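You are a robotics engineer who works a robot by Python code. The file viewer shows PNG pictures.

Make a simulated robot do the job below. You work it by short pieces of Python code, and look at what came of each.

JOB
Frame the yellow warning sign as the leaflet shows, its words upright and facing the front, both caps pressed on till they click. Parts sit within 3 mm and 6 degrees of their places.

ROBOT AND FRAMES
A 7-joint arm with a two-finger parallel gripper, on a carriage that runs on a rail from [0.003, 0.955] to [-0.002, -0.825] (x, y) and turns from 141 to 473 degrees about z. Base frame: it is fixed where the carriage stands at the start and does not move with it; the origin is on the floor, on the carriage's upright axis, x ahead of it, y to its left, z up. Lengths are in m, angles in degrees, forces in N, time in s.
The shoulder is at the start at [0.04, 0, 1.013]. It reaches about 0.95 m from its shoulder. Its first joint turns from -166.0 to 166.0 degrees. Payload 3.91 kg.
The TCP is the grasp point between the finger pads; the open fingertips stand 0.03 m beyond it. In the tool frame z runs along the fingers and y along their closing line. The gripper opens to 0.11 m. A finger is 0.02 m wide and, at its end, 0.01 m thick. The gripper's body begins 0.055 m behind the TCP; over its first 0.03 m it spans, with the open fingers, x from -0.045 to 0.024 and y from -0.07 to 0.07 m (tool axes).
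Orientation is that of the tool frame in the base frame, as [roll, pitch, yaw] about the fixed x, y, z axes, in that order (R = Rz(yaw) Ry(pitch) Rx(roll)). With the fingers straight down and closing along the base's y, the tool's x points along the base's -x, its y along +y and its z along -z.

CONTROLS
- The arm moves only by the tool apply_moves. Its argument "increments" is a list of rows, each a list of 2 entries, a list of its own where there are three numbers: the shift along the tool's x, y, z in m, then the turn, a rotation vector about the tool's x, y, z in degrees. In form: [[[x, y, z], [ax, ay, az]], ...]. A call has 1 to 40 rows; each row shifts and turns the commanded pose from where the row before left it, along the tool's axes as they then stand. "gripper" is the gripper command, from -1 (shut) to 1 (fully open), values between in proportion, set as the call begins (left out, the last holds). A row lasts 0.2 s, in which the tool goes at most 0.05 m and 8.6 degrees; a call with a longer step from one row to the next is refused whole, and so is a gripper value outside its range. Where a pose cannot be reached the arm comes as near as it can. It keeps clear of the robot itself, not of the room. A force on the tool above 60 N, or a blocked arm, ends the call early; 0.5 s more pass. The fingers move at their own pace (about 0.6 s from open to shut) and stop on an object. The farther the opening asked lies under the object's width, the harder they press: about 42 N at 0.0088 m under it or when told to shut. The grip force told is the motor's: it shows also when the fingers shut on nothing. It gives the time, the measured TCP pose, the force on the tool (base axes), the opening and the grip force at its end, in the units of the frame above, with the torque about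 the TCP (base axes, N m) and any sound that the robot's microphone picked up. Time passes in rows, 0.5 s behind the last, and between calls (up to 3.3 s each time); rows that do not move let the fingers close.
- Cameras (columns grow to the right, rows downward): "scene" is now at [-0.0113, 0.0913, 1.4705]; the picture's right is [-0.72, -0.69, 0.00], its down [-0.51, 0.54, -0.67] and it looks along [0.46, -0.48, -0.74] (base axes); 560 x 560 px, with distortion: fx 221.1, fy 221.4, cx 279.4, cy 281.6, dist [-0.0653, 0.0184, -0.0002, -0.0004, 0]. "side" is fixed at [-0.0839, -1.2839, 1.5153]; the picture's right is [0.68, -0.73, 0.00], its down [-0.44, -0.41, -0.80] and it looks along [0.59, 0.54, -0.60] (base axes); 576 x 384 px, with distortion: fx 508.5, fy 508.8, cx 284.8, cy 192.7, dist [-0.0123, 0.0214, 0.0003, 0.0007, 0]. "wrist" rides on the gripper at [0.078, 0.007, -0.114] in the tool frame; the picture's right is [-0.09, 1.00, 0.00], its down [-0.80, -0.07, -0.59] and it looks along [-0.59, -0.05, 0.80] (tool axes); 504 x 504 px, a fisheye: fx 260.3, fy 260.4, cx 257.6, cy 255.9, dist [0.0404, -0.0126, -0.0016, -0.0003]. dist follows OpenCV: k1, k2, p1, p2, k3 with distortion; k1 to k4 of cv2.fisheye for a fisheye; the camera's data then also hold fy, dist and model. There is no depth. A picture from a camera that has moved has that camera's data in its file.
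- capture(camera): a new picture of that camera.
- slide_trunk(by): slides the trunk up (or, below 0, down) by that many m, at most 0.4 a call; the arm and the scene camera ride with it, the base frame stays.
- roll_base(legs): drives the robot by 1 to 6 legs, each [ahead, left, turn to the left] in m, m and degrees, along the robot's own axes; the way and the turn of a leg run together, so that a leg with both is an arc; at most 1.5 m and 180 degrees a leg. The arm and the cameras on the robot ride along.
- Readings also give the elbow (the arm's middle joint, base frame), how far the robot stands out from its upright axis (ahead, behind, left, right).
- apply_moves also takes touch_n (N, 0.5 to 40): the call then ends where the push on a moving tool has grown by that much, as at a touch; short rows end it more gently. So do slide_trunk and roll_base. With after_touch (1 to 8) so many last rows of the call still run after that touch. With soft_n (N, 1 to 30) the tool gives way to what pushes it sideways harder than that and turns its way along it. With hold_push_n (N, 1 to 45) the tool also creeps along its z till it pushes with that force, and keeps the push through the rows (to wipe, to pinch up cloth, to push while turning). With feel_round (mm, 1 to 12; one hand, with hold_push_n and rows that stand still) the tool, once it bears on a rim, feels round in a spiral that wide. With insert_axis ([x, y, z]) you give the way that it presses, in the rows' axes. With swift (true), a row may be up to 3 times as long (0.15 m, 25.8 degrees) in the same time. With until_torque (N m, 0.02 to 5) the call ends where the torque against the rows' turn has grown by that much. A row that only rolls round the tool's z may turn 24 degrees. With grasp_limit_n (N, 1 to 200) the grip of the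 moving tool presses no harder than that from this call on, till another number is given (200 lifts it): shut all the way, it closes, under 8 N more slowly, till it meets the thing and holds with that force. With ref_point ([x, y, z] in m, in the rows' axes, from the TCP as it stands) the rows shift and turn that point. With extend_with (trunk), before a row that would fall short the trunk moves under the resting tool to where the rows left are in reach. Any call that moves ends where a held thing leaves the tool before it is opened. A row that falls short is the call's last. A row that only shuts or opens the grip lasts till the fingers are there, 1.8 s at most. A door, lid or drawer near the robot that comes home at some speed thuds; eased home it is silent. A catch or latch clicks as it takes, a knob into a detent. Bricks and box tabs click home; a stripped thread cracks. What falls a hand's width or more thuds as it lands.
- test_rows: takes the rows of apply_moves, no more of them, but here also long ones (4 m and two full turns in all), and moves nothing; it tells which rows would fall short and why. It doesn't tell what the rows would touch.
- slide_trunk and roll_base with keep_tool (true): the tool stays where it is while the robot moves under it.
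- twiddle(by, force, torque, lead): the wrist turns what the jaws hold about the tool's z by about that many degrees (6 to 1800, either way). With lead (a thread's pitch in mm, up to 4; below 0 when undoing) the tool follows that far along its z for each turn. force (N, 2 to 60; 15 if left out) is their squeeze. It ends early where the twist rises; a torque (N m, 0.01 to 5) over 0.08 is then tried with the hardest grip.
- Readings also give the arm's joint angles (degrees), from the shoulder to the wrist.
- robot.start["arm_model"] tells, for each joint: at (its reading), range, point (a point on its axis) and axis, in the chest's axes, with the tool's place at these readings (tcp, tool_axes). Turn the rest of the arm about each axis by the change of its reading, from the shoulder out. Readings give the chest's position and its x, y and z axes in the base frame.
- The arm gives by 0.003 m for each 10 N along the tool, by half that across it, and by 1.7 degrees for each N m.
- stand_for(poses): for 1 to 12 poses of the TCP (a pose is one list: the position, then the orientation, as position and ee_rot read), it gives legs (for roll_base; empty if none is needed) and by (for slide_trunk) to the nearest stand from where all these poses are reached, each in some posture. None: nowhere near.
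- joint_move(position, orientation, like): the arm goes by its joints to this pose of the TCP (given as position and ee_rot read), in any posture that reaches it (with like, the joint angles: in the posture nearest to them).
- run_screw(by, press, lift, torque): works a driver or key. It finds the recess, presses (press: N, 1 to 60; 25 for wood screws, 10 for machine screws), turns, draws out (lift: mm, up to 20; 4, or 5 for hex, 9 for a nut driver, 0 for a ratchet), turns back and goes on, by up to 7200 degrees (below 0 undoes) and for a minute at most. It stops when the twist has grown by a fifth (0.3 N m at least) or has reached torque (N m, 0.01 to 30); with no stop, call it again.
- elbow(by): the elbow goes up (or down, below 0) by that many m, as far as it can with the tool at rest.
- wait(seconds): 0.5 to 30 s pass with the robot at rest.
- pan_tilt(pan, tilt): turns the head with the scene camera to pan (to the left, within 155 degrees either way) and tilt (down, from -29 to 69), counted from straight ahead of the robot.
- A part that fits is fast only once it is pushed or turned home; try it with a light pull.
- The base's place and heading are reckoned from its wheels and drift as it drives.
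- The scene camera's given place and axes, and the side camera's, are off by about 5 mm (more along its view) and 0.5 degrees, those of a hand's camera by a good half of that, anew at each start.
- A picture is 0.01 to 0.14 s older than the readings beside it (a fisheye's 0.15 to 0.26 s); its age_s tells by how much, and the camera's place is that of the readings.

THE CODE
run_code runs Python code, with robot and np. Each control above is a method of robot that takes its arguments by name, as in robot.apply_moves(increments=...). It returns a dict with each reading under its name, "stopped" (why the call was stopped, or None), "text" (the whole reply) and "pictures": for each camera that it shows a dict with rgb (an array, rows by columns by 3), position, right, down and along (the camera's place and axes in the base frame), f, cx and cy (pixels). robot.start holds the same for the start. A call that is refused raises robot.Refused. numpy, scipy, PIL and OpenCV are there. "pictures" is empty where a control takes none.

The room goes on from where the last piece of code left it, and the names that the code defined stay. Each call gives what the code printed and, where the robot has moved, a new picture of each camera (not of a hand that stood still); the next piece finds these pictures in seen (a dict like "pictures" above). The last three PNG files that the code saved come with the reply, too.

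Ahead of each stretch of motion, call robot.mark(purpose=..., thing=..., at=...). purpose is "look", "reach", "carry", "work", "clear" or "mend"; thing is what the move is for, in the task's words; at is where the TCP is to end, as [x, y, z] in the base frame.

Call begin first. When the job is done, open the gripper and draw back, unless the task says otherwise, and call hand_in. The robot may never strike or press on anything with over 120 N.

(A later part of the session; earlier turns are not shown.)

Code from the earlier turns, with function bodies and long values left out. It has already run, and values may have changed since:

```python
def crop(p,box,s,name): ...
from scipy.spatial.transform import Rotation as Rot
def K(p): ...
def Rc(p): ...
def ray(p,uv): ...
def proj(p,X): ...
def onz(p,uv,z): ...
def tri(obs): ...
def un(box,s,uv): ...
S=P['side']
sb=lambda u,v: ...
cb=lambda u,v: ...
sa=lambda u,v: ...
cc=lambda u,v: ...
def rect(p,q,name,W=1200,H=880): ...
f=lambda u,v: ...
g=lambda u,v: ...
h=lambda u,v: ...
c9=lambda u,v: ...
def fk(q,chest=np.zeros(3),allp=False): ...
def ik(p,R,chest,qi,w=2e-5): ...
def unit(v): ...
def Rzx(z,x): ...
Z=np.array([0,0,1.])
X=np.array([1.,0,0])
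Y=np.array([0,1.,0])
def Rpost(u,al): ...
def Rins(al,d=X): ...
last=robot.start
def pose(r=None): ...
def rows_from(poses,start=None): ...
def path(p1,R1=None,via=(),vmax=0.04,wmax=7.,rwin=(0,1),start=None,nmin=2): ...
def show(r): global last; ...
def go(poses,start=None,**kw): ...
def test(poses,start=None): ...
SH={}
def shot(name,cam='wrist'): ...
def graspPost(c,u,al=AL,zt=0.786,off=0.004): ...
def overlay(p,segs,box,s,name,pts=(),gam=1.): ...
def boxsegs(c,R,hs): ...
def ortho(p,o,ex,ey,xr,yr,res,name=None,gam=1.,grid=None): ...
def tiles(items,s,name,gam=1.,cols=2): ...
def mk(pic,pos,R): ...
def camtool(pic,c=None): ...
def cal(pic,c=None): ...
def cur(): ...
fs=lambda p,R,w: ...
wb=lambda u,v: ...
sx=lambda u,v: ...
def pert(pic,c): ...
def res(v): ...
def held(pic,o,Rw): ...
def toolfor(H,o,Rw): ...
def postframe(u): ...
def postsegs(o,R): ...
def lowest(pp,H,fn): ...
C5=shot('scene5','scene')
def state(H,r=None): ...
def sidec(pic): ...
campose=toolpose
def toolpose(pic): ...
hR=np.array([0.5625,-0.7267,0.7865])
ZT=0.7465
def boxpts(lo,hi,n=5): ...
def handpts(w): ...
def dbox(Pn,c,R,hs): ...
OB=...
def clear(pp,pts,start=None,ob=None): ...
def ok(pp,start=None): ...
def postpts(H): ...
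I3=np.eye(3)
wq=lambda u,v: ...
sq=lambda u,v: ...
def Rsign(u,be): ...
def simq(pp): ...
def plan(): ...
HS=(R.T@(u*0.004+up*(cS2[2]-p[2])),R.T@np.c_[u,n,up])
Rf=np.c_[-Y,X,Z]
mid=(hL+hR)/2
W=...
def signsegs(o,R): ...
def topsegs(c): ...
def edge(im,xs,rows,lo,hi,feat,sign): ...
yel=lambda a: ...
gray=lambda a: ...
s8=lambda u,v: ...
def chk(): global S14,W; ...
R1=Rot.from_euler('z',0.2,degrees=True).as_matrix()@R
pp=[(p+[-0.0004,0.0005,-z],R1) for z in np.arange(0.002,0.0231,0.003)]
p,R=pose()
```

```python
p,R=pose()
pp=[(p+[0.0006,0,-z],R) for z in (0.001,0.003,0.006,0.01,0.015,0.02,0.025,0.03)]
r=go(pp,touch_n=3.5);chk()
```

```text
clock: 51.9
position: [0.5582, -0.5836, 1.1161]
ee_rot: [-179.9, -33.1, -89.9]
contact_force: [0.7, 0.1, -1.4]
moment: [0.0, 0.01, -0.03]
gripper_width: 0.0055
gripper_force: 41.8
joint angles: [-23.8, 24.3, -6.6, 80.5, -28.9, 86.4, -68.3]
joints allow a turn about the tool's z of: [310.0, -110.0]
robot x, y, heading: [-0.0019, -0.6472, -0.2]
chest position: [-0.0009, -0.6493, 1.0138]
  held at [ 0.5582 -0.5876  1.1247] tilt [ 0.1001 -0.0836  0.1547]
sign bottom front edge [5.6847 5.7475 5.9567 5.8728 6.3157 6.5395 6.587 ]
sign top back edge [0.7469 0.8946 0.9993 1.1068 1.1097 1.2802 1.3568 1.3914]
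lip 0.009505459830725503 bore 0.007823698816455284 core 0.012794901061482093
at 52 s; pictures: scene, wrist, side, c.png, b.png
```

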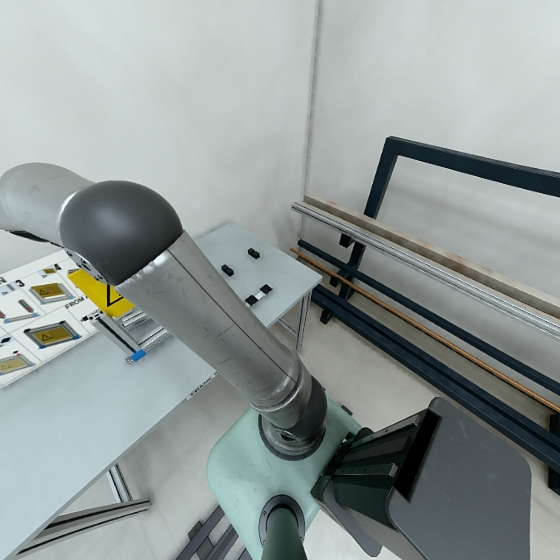

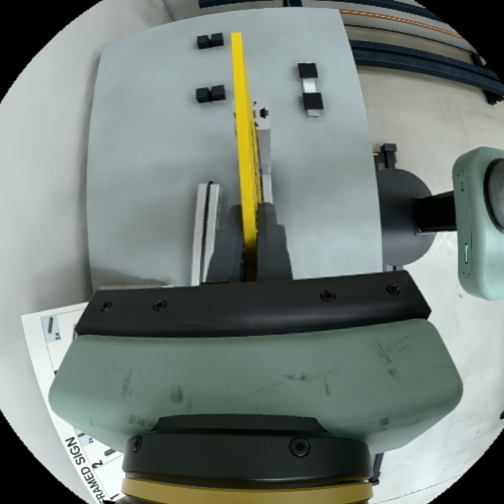

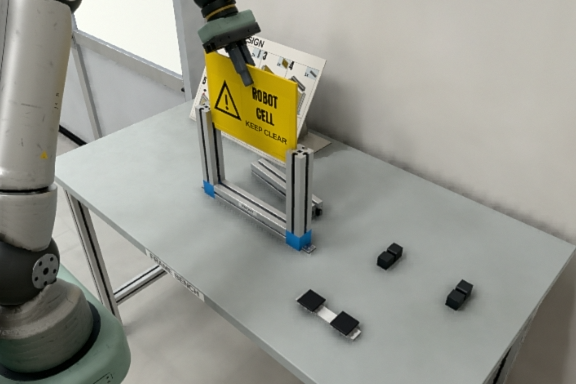

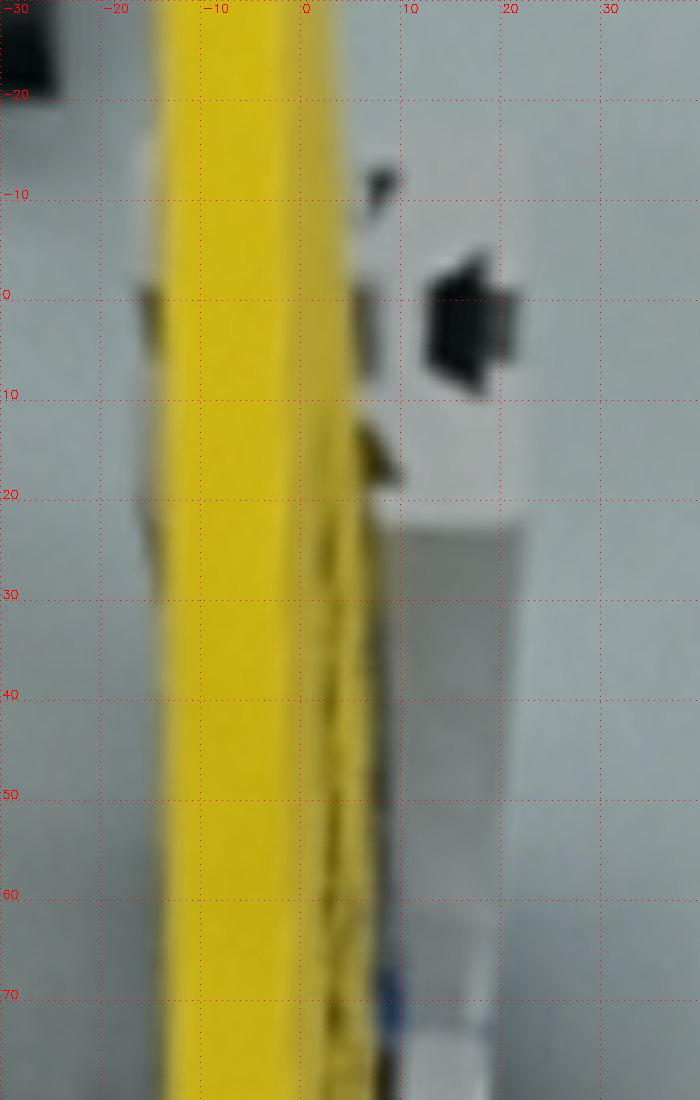

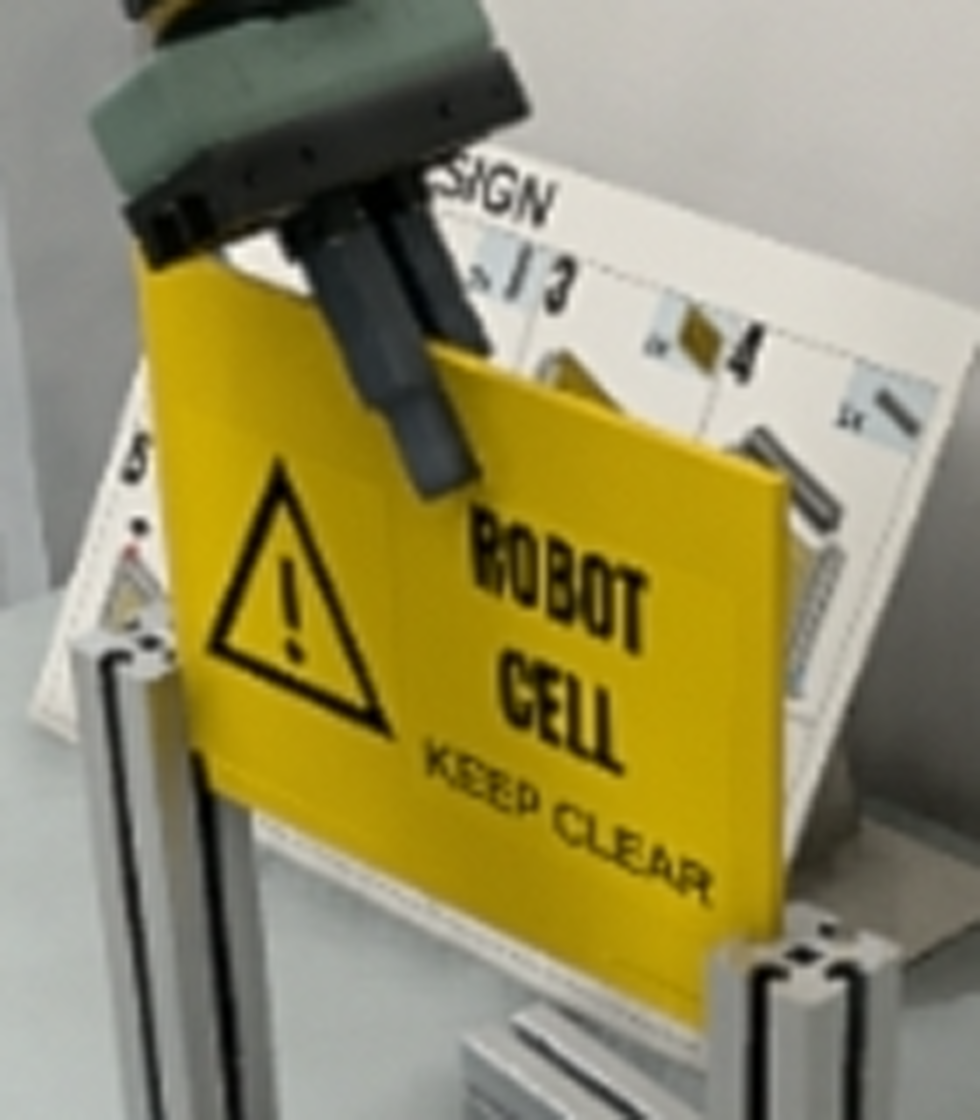

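```python
p,R=pose()
zs=np.arange(0.005,0.1801,0.005)
pp=[(p+[0.0005*min(1,z/.1),0.001*min(1,z/.03),-z],R) for z in zs]
clear(pp,handpts(.006))
r=go(pp,touch_n=7);state((HS[0],HS[1]@Rf.T))
W=shot('inS');S15=shot('side15','side')
overlay(sidec(S15),signsegs(mid+[0,0,.17],Rf)[:8],(185,90,325,255),7,'b.png')
ortho(cal(W),hR+[0,0,.2],-X,Y,(-.03,.04),(-.03,.08),0.0001,'c.png',grid=0.01)
```

```text
{'table': (0.159, 35), 'base': (0.119, 35), 'postR': (0.0993, 21), 'leaf': (0.2158, 35), 'postL': (0.0201, 35), 'topbar': (0.1443, 35)}
clock: 59.5
position: [0.5591, -0.583, 0.9498]
ee_rot: [-180.0, -33.1, -89.9]
contact_force: [-0.7, 0.2, -1.3]
moment: [0.0, -0.02, 0.02]
gripper_width: 0.0055
gripper_force: 42.6
joint angles: [-23.8, 33.4, -6.2, 94.2, -30.6, 66.9, -56.3]
joints allow a turn about the tool's z of: [300.0, -130.0]
robot x, y, heading: [-0.0019, -0.6472, -0.2]
chest position: [-0.0009, -0.6493, 1.0137]
stopped in row 36: the force on the tool changed by as much as was asked; the commanded pose now lies on the row's line, as far along as the tool got
  held at [ 0.5591 -0.587   0.9584] tilt [0.1    0.0001 0.1   ]
at 60 s; pictures: scene, wrist, side, b.png, c.png
```

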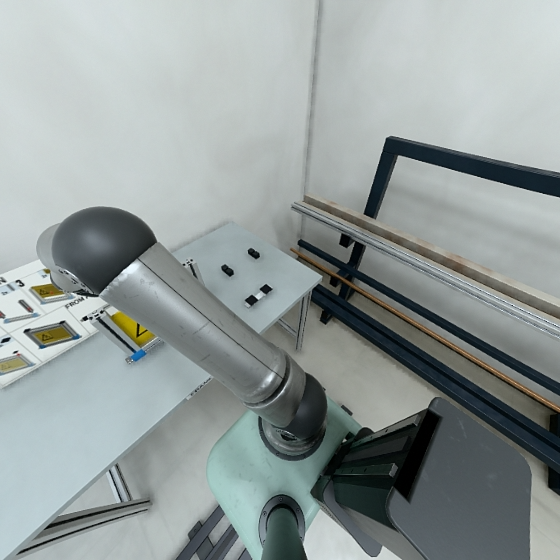

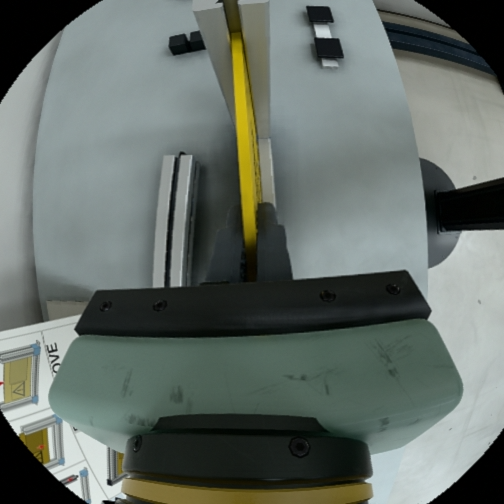

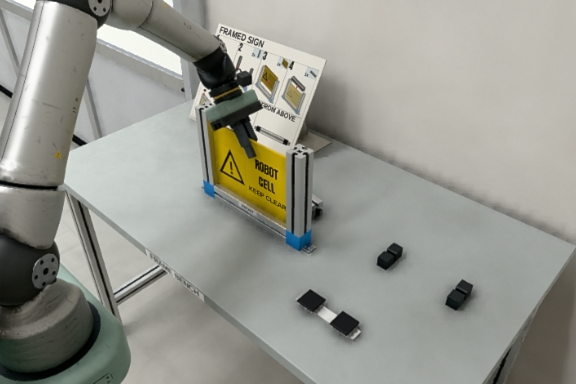

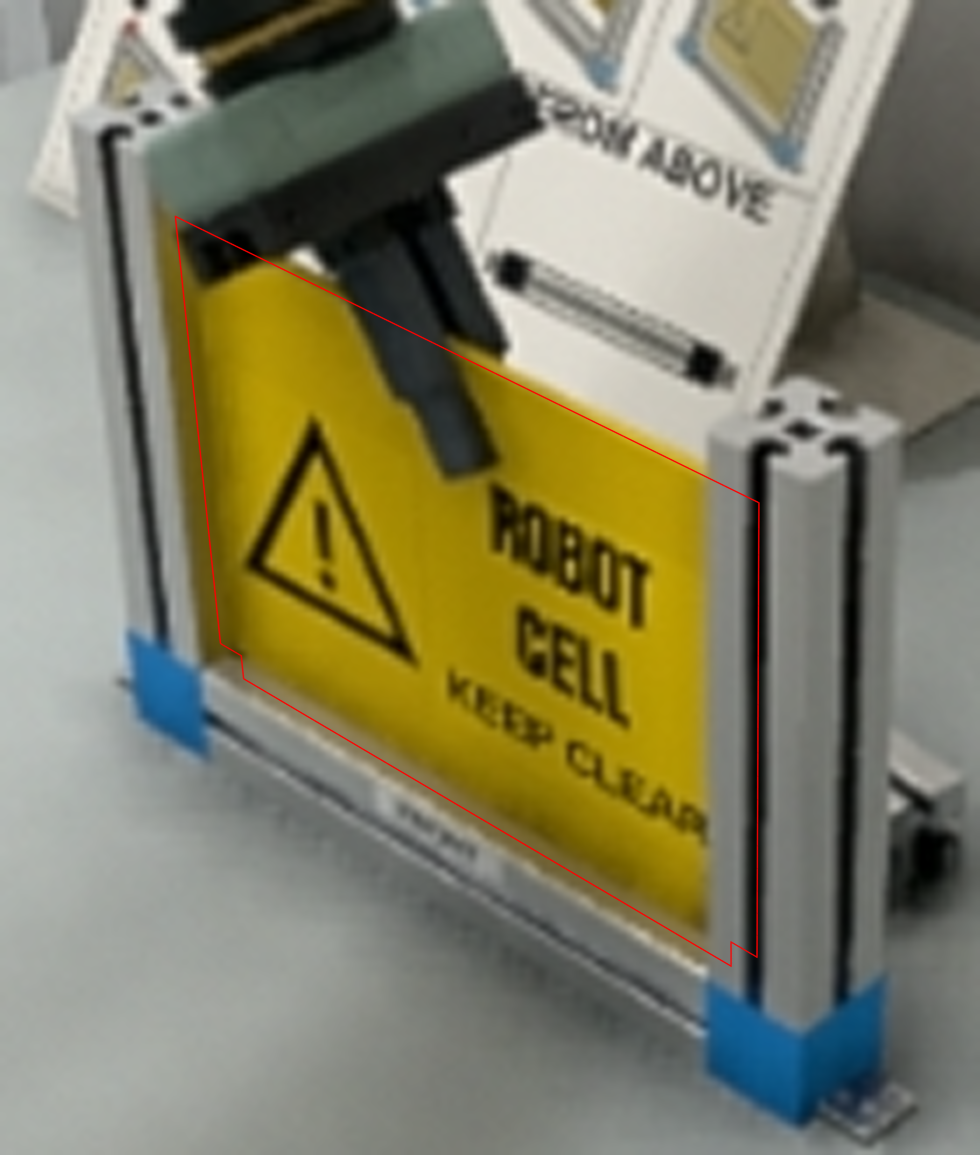

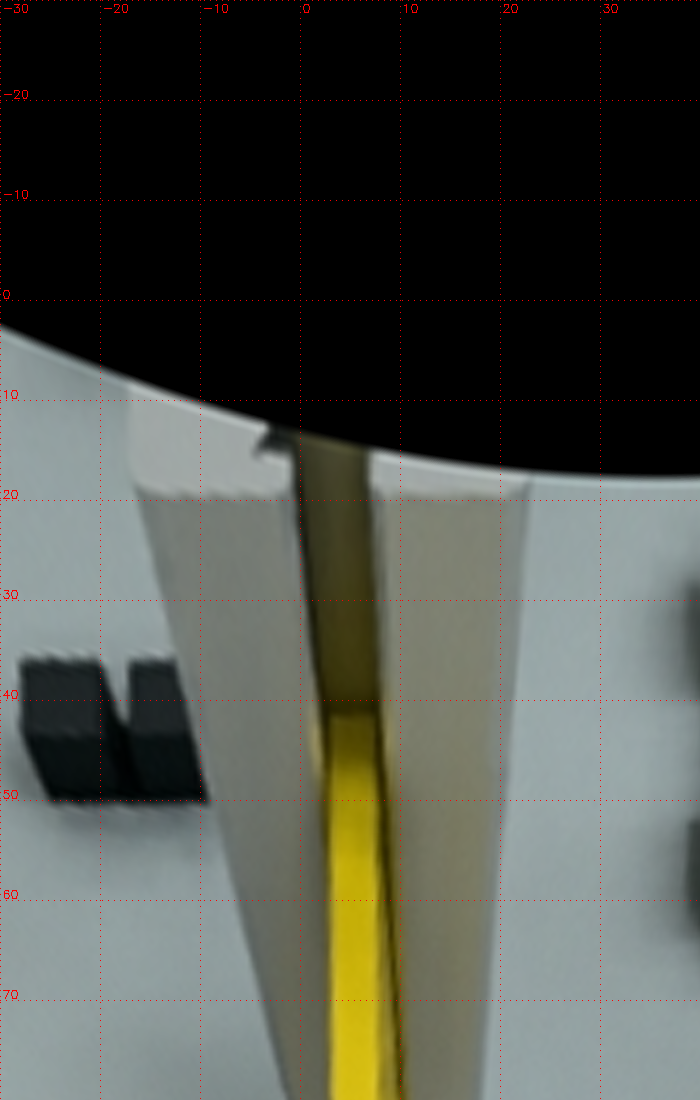

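```python
Q=np.array([onz(sidec(S),p,ZT+.04) for p in [f(535,62),f(447,105),f(922,465),f(1020,408)]]);print(Q,Q.mean(0))
cT=Q.mean(0)-[0,0,.02];uT=unit(Q[2]+Q[3]-Q[0]-Q[1]);nT=np.cross(Z,uT)
ortho(cal(W),cT+[0,0,.02],-nT,-uT,(-.05,.05),(-.14,.06),0.0002,'a.png',grid=0.01)
tiles([(SH['overR'],(270,40,330,100)),(SH['atB'],(15,320,75,380)),(S,(290,180,350,240)),(C5,(105,295,165,355))],9,'b.png',gam=0.7)
ortho(cal(W),[0.435,-0.91,ZT+.025],-X,Y,(-.05,.05),(-.09,.09),0.0002,'c.png',grid=0.01,gam=0.7)
```

```text
[[ 0.7131 -0.4659  0.7865]
 [ 0.6755 -0.4627  0.7865]
 [ 0.635  -0.6992  0.7865]
 [ 0.6747 -0.7032  0.7865]] [ 0.6746 -0.5828  0.7865]
at 60 s; pictures: a.png, b.png, c.png
```

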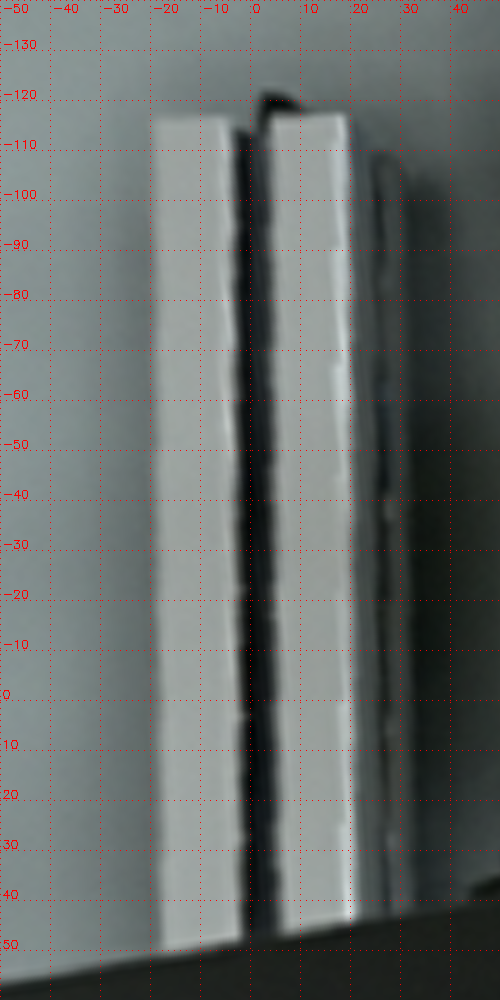

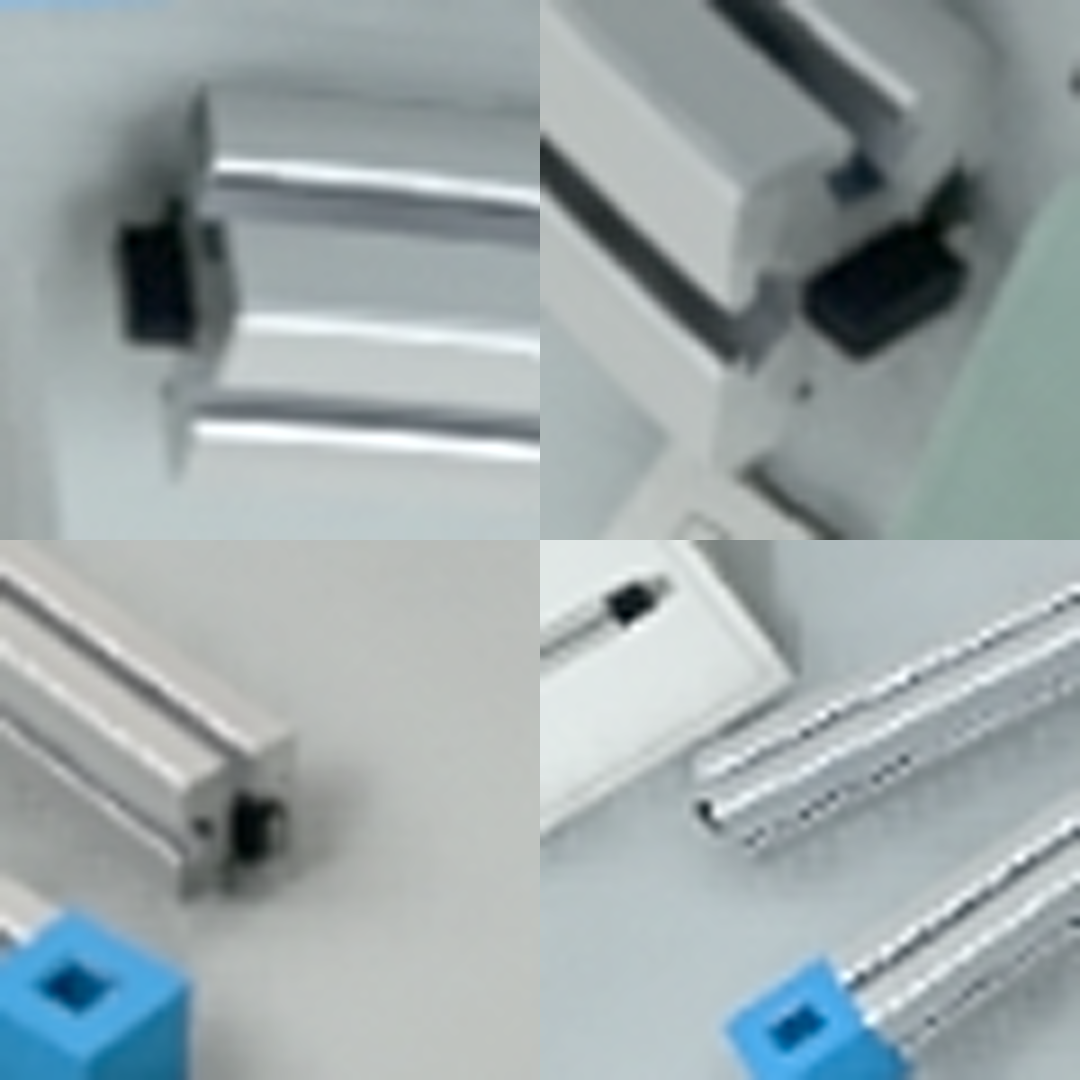

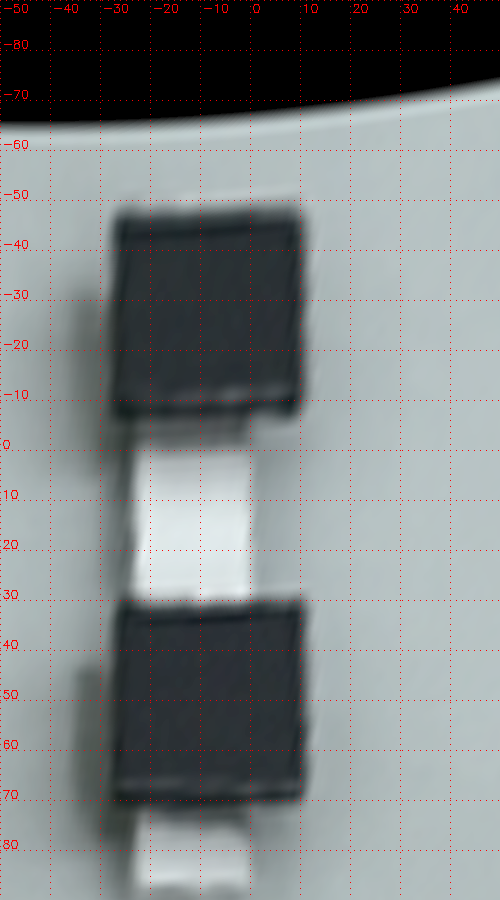

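```python
cT2=cT-nT*0.0014-uT*0.0015;uT2=unit(uT+nT*0.009);nT2=np.cross(Z,uT2)
OB['sign']=(mid+[-.002,0,.085],I3,np.array([.004,.127,.087]))
BT=20
def graspBar(c,u,be,zt,off=0.):
    R=Rsign(u,be);return c+u*off-R[:,2]*(zt-c[2])/np.cos(np.radians(be)),R
gT,RT=graspBar(cT2,uT2,BT,ZT+0.037,off=0.006)
pre=gT+[0,0,.055]
def armclear(pp,names=('postL','postR','sign')):
    q=np.array(last['joint angles']);ch=np.array(last['chest position']);out={k:9 for k in names}
    for p,R in pp:
        q,e=ik(p,R,ch,q);pts=fk(q,ch,True)[2]
        L=np.vstack([np.linspace(pts[3],pts[4],10),np.linspace(pts[4],pts[5],30)])
        for k in names: out[k]=min(out[k],round(float(dbox(L,*OB[k]))-0.045,3))
    print('forearm',out,np.round(q));return min(out.values())
def plan():
    p,R=pose();return path(pre,RT,via=[p+[-.01,.02,.15],np.array([pre[0]+.01,pre[1],1.10]),np.array([pre[0]+.005,pre[1],1.0])],vmax=0.035)
pp=plan();pd=path(gT,RT,start=(pre,RT))
clear(pp+pd,handpts(.075));armclear(pp+pd);ok(pp+pd)
```

```text
{'table': (0.0054, 15), 'base': (0.0344, 15), 'postR': (0.0802, 13), 'leaf': (0.0443, 15), 'postL': (0.0334, 0), 'topbar': (0.0148, 15), 'sign': (0.015, 0)}
forearm {'postL': 0.035, 'postR': 0.141, 'sign': 0.043} [-12.  61.  -0.  66. -21.  62. -57.]
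16 every row is in reach
at 60 s; pictures: scene, wrist, side
```

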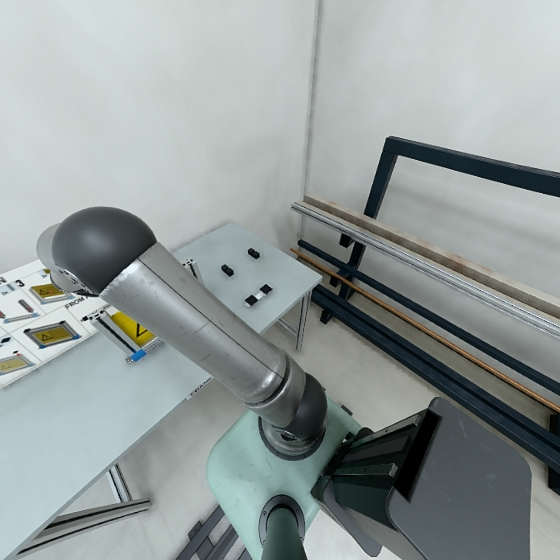

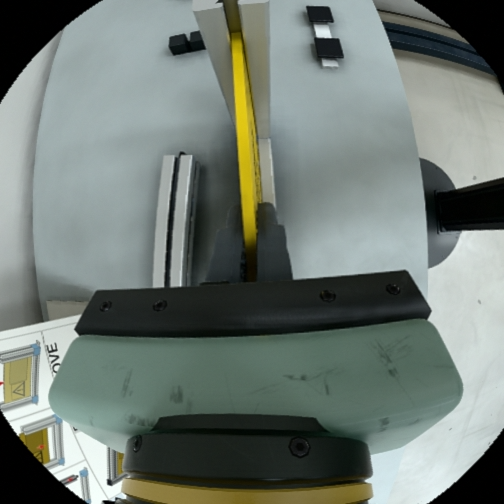

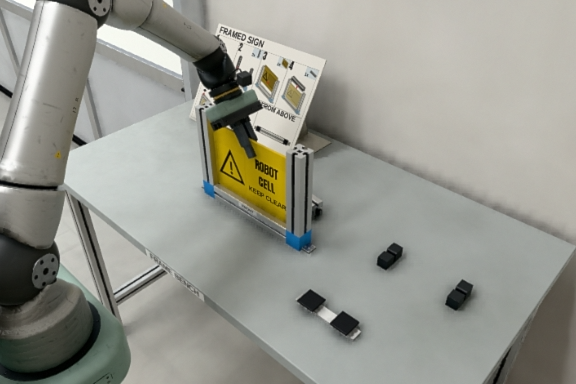

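```python
a=clear(pp[2:],handpts(.075),start=pp[1])
if a>0.015:
    robot.mark(purpose='clear',thing='yellow warning sign',at=pp[3][0].tolist())
    r=show(robot.apply_moves(increments=[[[0,0,0],[0,0,0]]],gripper=0.36))
    Wr=shot('relS')
    robot.mark(purpose='reach',thing='top bar',at=gT.tolist())
    r=go(plan());W=shot('preT');print(pre,campose(W)[0])
    ortho(cal(W),cT2+[0,0,.02],-nT2,-uT2,(-.06,.06),(-.14,.06),0.0002,'a.png',grid=0.01)
    tiles([(SH['inS'],(190,0,290,100)),(Wr,(190,0,290,100))],6,'b.png')
    armclear(path(gT,RT))
```

```text
{'table': (0.0604, 11), 'base': (0.0484, 11), 'postR': (0.0802, 11), 'leaf': (0.0698, 11), 'postL': (0.0416, 8), 'topbar': (0.0252, 11), 'sign': (0.0324, 0)}
clock: 60.3
position: [0.5588, -0.5827, 0.95]
ee_rot: [-179.9, -33.1, -89.9]
contact_force: [-1.1, -0.2, 1.1]
mean force: [-0.05, 0.34, -0.97]
moment: [0.0, -0.03, 0.03]
gripper_width: 0.0747
gripper_force: 0.1
joint angles: [-23.8, 33.4, -6.2, 94.3, -30.7, 66.9, -56.3]
joints allow a turn about the tool's z of: [300.0, -130.0]
robot x, y, heading: [-0.0019, -0.6472, -0.2]
chest position: [-0.0011, -0.6493, 1.0138]
clock: 63.6
position: [0.6718, -0.5804, 0.8375]
ee_rot: [179.8, -20.1, -99.0]
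contact_force: [1.4, -0.2, 0.3]
moment: [-0.02, -0.04, 0.02]
gripper_width: 0.0747
gripper_force: 0.0
joint angles: [-13.7, 56.1, -2.4, 66.5, -18.3, 66.1, -60.5]
joints allow a turn about the tool's z of: [270.0, -130.0]
robot x, y, heading: [-0.0019, -0.6472, -0.2]
chest position: [-0.0011, -0.6493, 1.0138]
[ 0.6735 -0.5809  0.8385] [ 0.6726 -0.5825  0.8384]
forearm {'postL': 0.035, 'postR': 0.142, 'sign': 0.043} [-12.  61.  -0.  66. -21.  62. -58.]
at 64 s; pictures: scene, wrist, side, a.png, b.png
```

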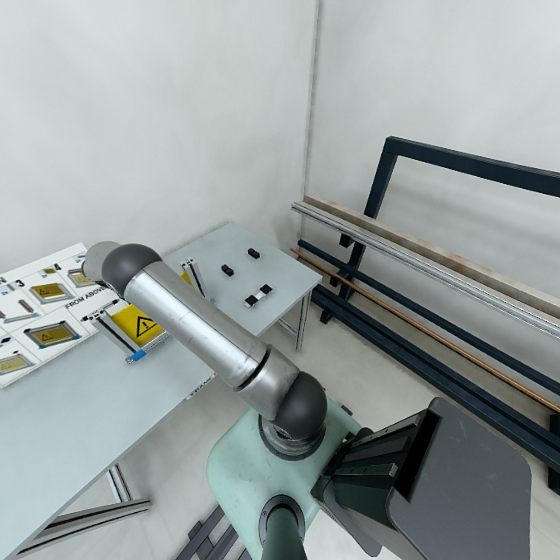

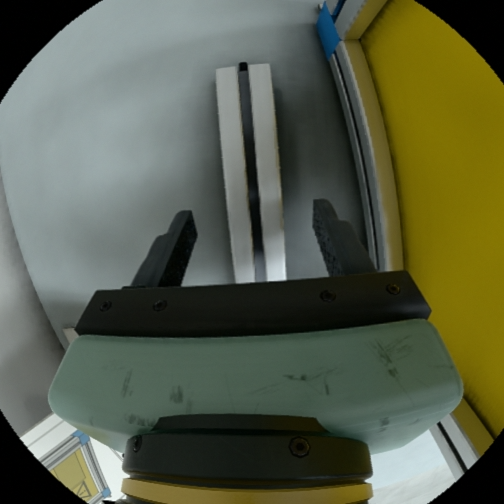

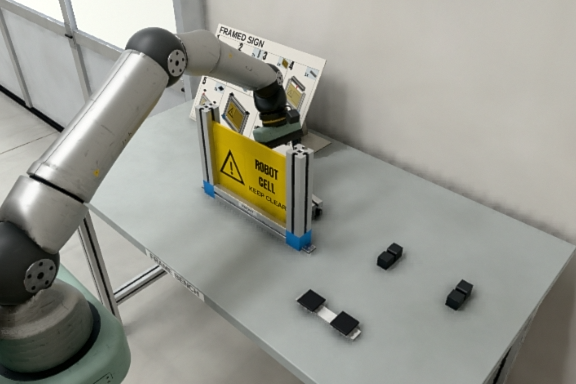

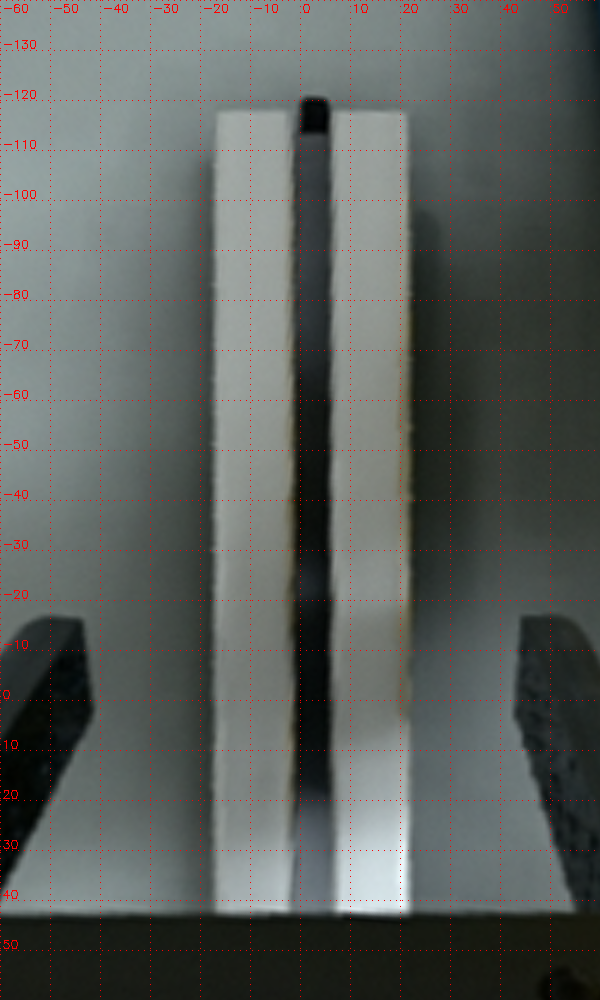

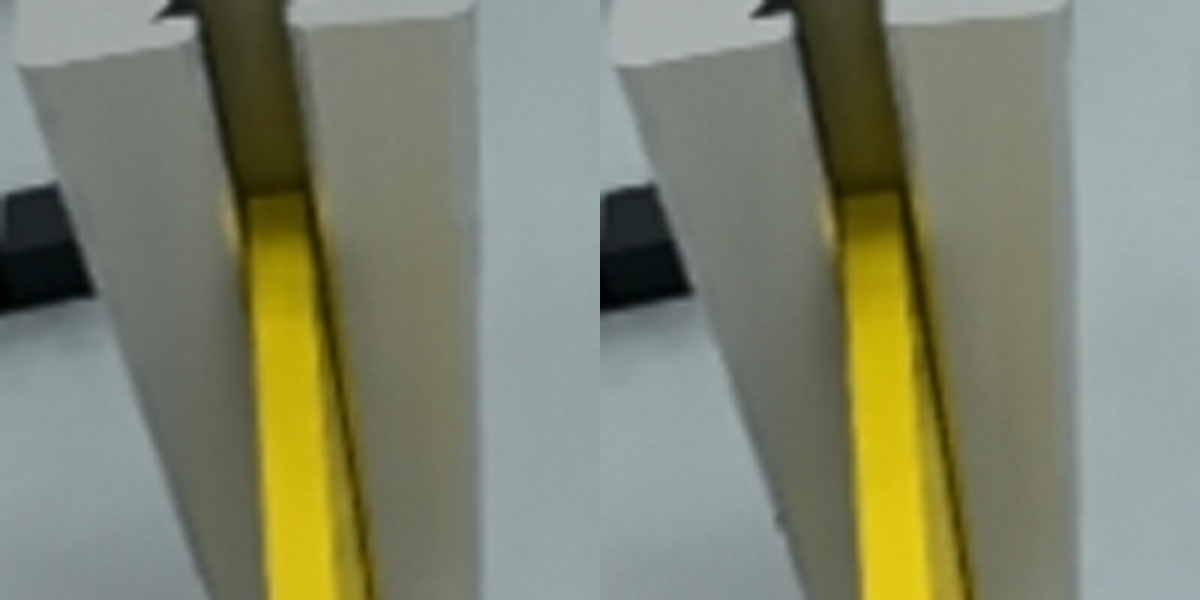

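```python
cT3=cT2-nT2*0.0023-uT2*0.001
gT,RT=graspBar(cT3,uT2,BT,ZT+0.037,off=0.006)
r=go(path(gT,RT,vmax=0.02));W=shot('atT');print(gT)
p,R=pose()
ortho(cal(W),np.r_[p[:2],ZT+.04],R[:,1],-uT2,(-.06,.06),(-.14,.04),0.0002,'a.png',grid=0.01)
```

```text
clock: 65.0
position: [0.6731, -0.5799, 0.7825]
ee_rot: [-180.0, -19.7, -98.8]
contact_force: [-1.2, 0.4, 0.2]
moment: [-0.01, 0.0, -0.03]
gripper_width: 0.0747
gripper_force: 0.0
joint angles: [-13.7, 60.8, -2.5, 66.7, -18.6, 61.0, -58.7]
joints allow a turn about the tool's z of: [270.0, -130.0]
robot x, y, heading: [-0.0019, -0.6472, -0.2]
chest position: [-0.0011, -0.6493, 1.0138]
[ 0.6714 -0.5795  0.7835]
at 65 s; pictures: scene, wrist, side, a.png
```

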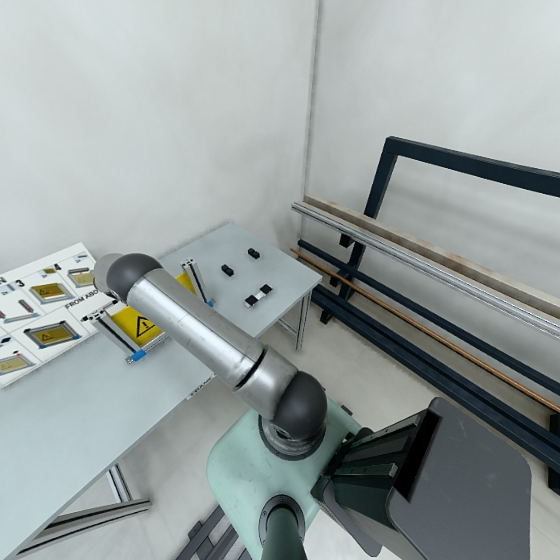

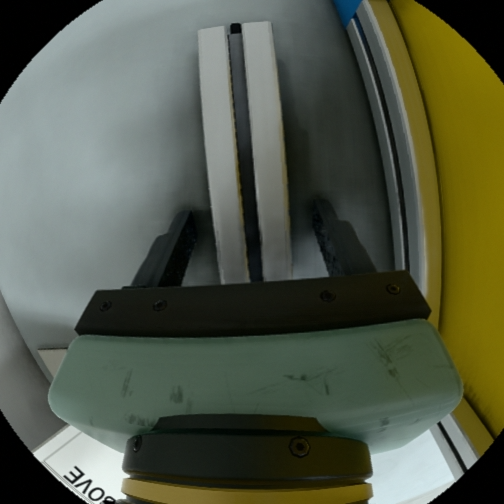

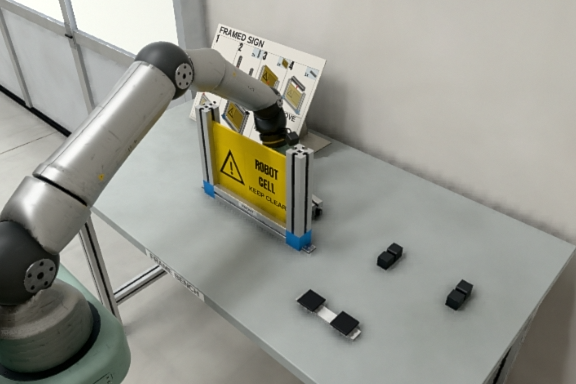

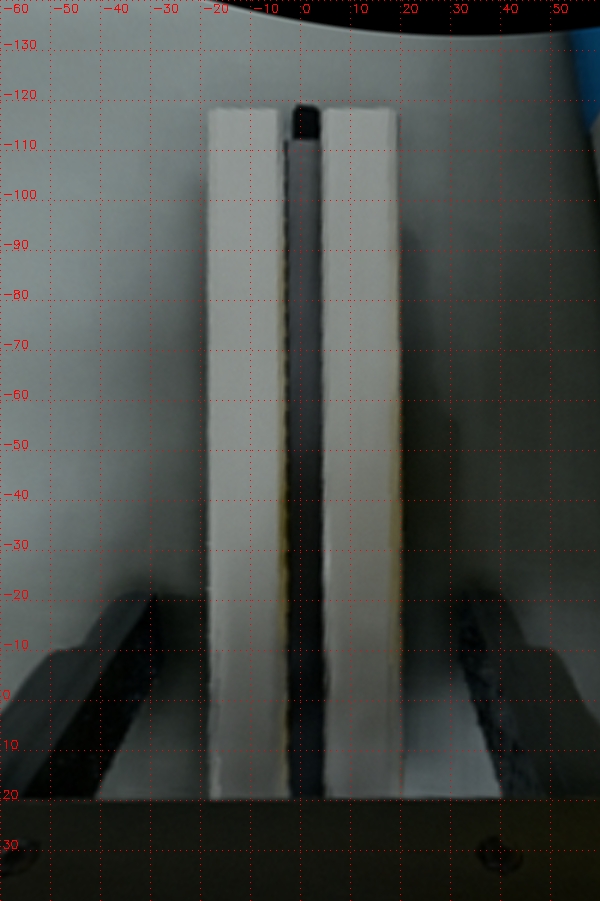

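```python
r=show(robot.apply_moves(increments=[[[0,0,0],[0,0,0]]],gripper=-1))
W=shot('gripT');p,R=pose()
u=unit(np.cross(Z,R[:,1]));u*=np.sign(u@uT2);n=-R[:,1];up=np.cross(u,n)
HT=(R.T@(u*0.000+up*(ZT+.019-p[2])),R.T@np.c_[u,n,up]);print(HT)
barloc=np.vstack([boxpts([-.1195,-.02,-.02],[.1195,.02,.02]),boxpts([-.128,-.003,-.009],[.128,.003,.009])])
bpts=barloc@HT[1].T+HT[0];OB.pop('topbar')
p1,R1=toolfor(HT,np.array([0.5588,mid[1],hR[2]+.2+.02+.008]),Rf)
pp=path(p1,R1,via=[p+[0.005,0,0.17],p+[0.0,0,0.32],p1+[0.01,0,0.075]],rwin=(0.05,0.8),vmax=0.035,wmax=5)
a1=clear(pp,handpts(.04));a2=clear(pp[1:],bpts,start=pp[0]);clear(pp[1:-3],bpts,start=pp[0])
if last['gripper_width']>0.035 and a2>0.005 and ok(pp):
    robot.mark(purpose='carry',thing='top bar',at=(p1-[0,0,.048]).tolist())
    r=go(pp);W=shot('overT');S16=shot('side16','side');C16=shot('scene16','scene');state((HT[0],HT[1]@Rf.T));print(p1,campose(W)[0])
    tiles([(SH['gripT'],(185,0,295,110)),(W,(185,0,295,110))],6,'a.png')
    crop(S16,(185,70,325,175),9,'b.png');crop(C16,(70,230,220,350),8,'c.png')
```

```text
clock: 65.8
position: [0.6731, -0.58, 0.7826]
ee_rot: [-179.9, -19.7, -98.8]
contact_force: [0.7, -0.4, 0.2]
mean force: [0.02, 0.03, 0.16]
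moment: [-0.02, -0.01, 0.06]
gripper_width: 0.0395
gripper_force: 41.8
joint angles: [-13.7, 60.8, -2.5, 66.7, -18.6, 61.0, -58.7]
joints allow a turn about the tool's z of: [270.0, -130.0]
robot x, y, heading: [-0.0019, -0.6472, -0.2]
chest position: [-0.0011, -0.6493, 1.0138]
(array([-0.0058,  0.    ,  0.0161]), array([[ 0.9415,  0.    ,  0.3371],
       [-0.    , -1.    ,  0.    ],
       [ 0.3371, -0.    , -0.9415]]))
{'table': (0.0066, 0), 'base': (0.0464, 0), 'postR': (0.08, 0), 'leaf': (0.0452, 0), 'postL': (0.0406, 4), 'sign': (0.0384, 4)}
{'table': (0.0121, 0), 'base': (0.053, 0), 'postR': (0.008, 12), 'leaf': (0.0482, 0), 'postL': (0.008, 12), 'sign': (0.036, 12)}
{'table': (0.0121, 0), 'base': (0.053, 0), 'postR': (0.0367, 8), 'leaf': (0.0482, 0), 'postL': (0.0447, 8), 'sign': (0.0623, 7)}
14 every row is in reach
clock: 69.1
position: [0.5593, -0.585, 1.0326]
ee_rot: [-179.8, -19.9, -90.5]
contact_force: [-0.1, -0.1, -2.8]
moment: [-0.05, 0.0, 0.01]
gripper_width: 0.0395
gripper_force: 42.0
joint angles: [-15.8, 24.9, -1.5, 89.7, -19.7, 71.5, -68.1]
joints allow a turn about the tool's z of: [300.0, -110.0]
robot x, y, heading: [-0.0019, -0.6472, -0.2]
chest position: [-0.002, -0.6484, 1.0119]
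  held at [ 0.5594 -0.5851  1.0155] tilt [-0.2008 -0.1873 -0.4323]
[ 0.5588 -0.5867  1.0316] [ 0.5604 -0.5855  1.0323]
at 69 s; pictures: scene, wrist, side, a.png, b.png, c.png
```

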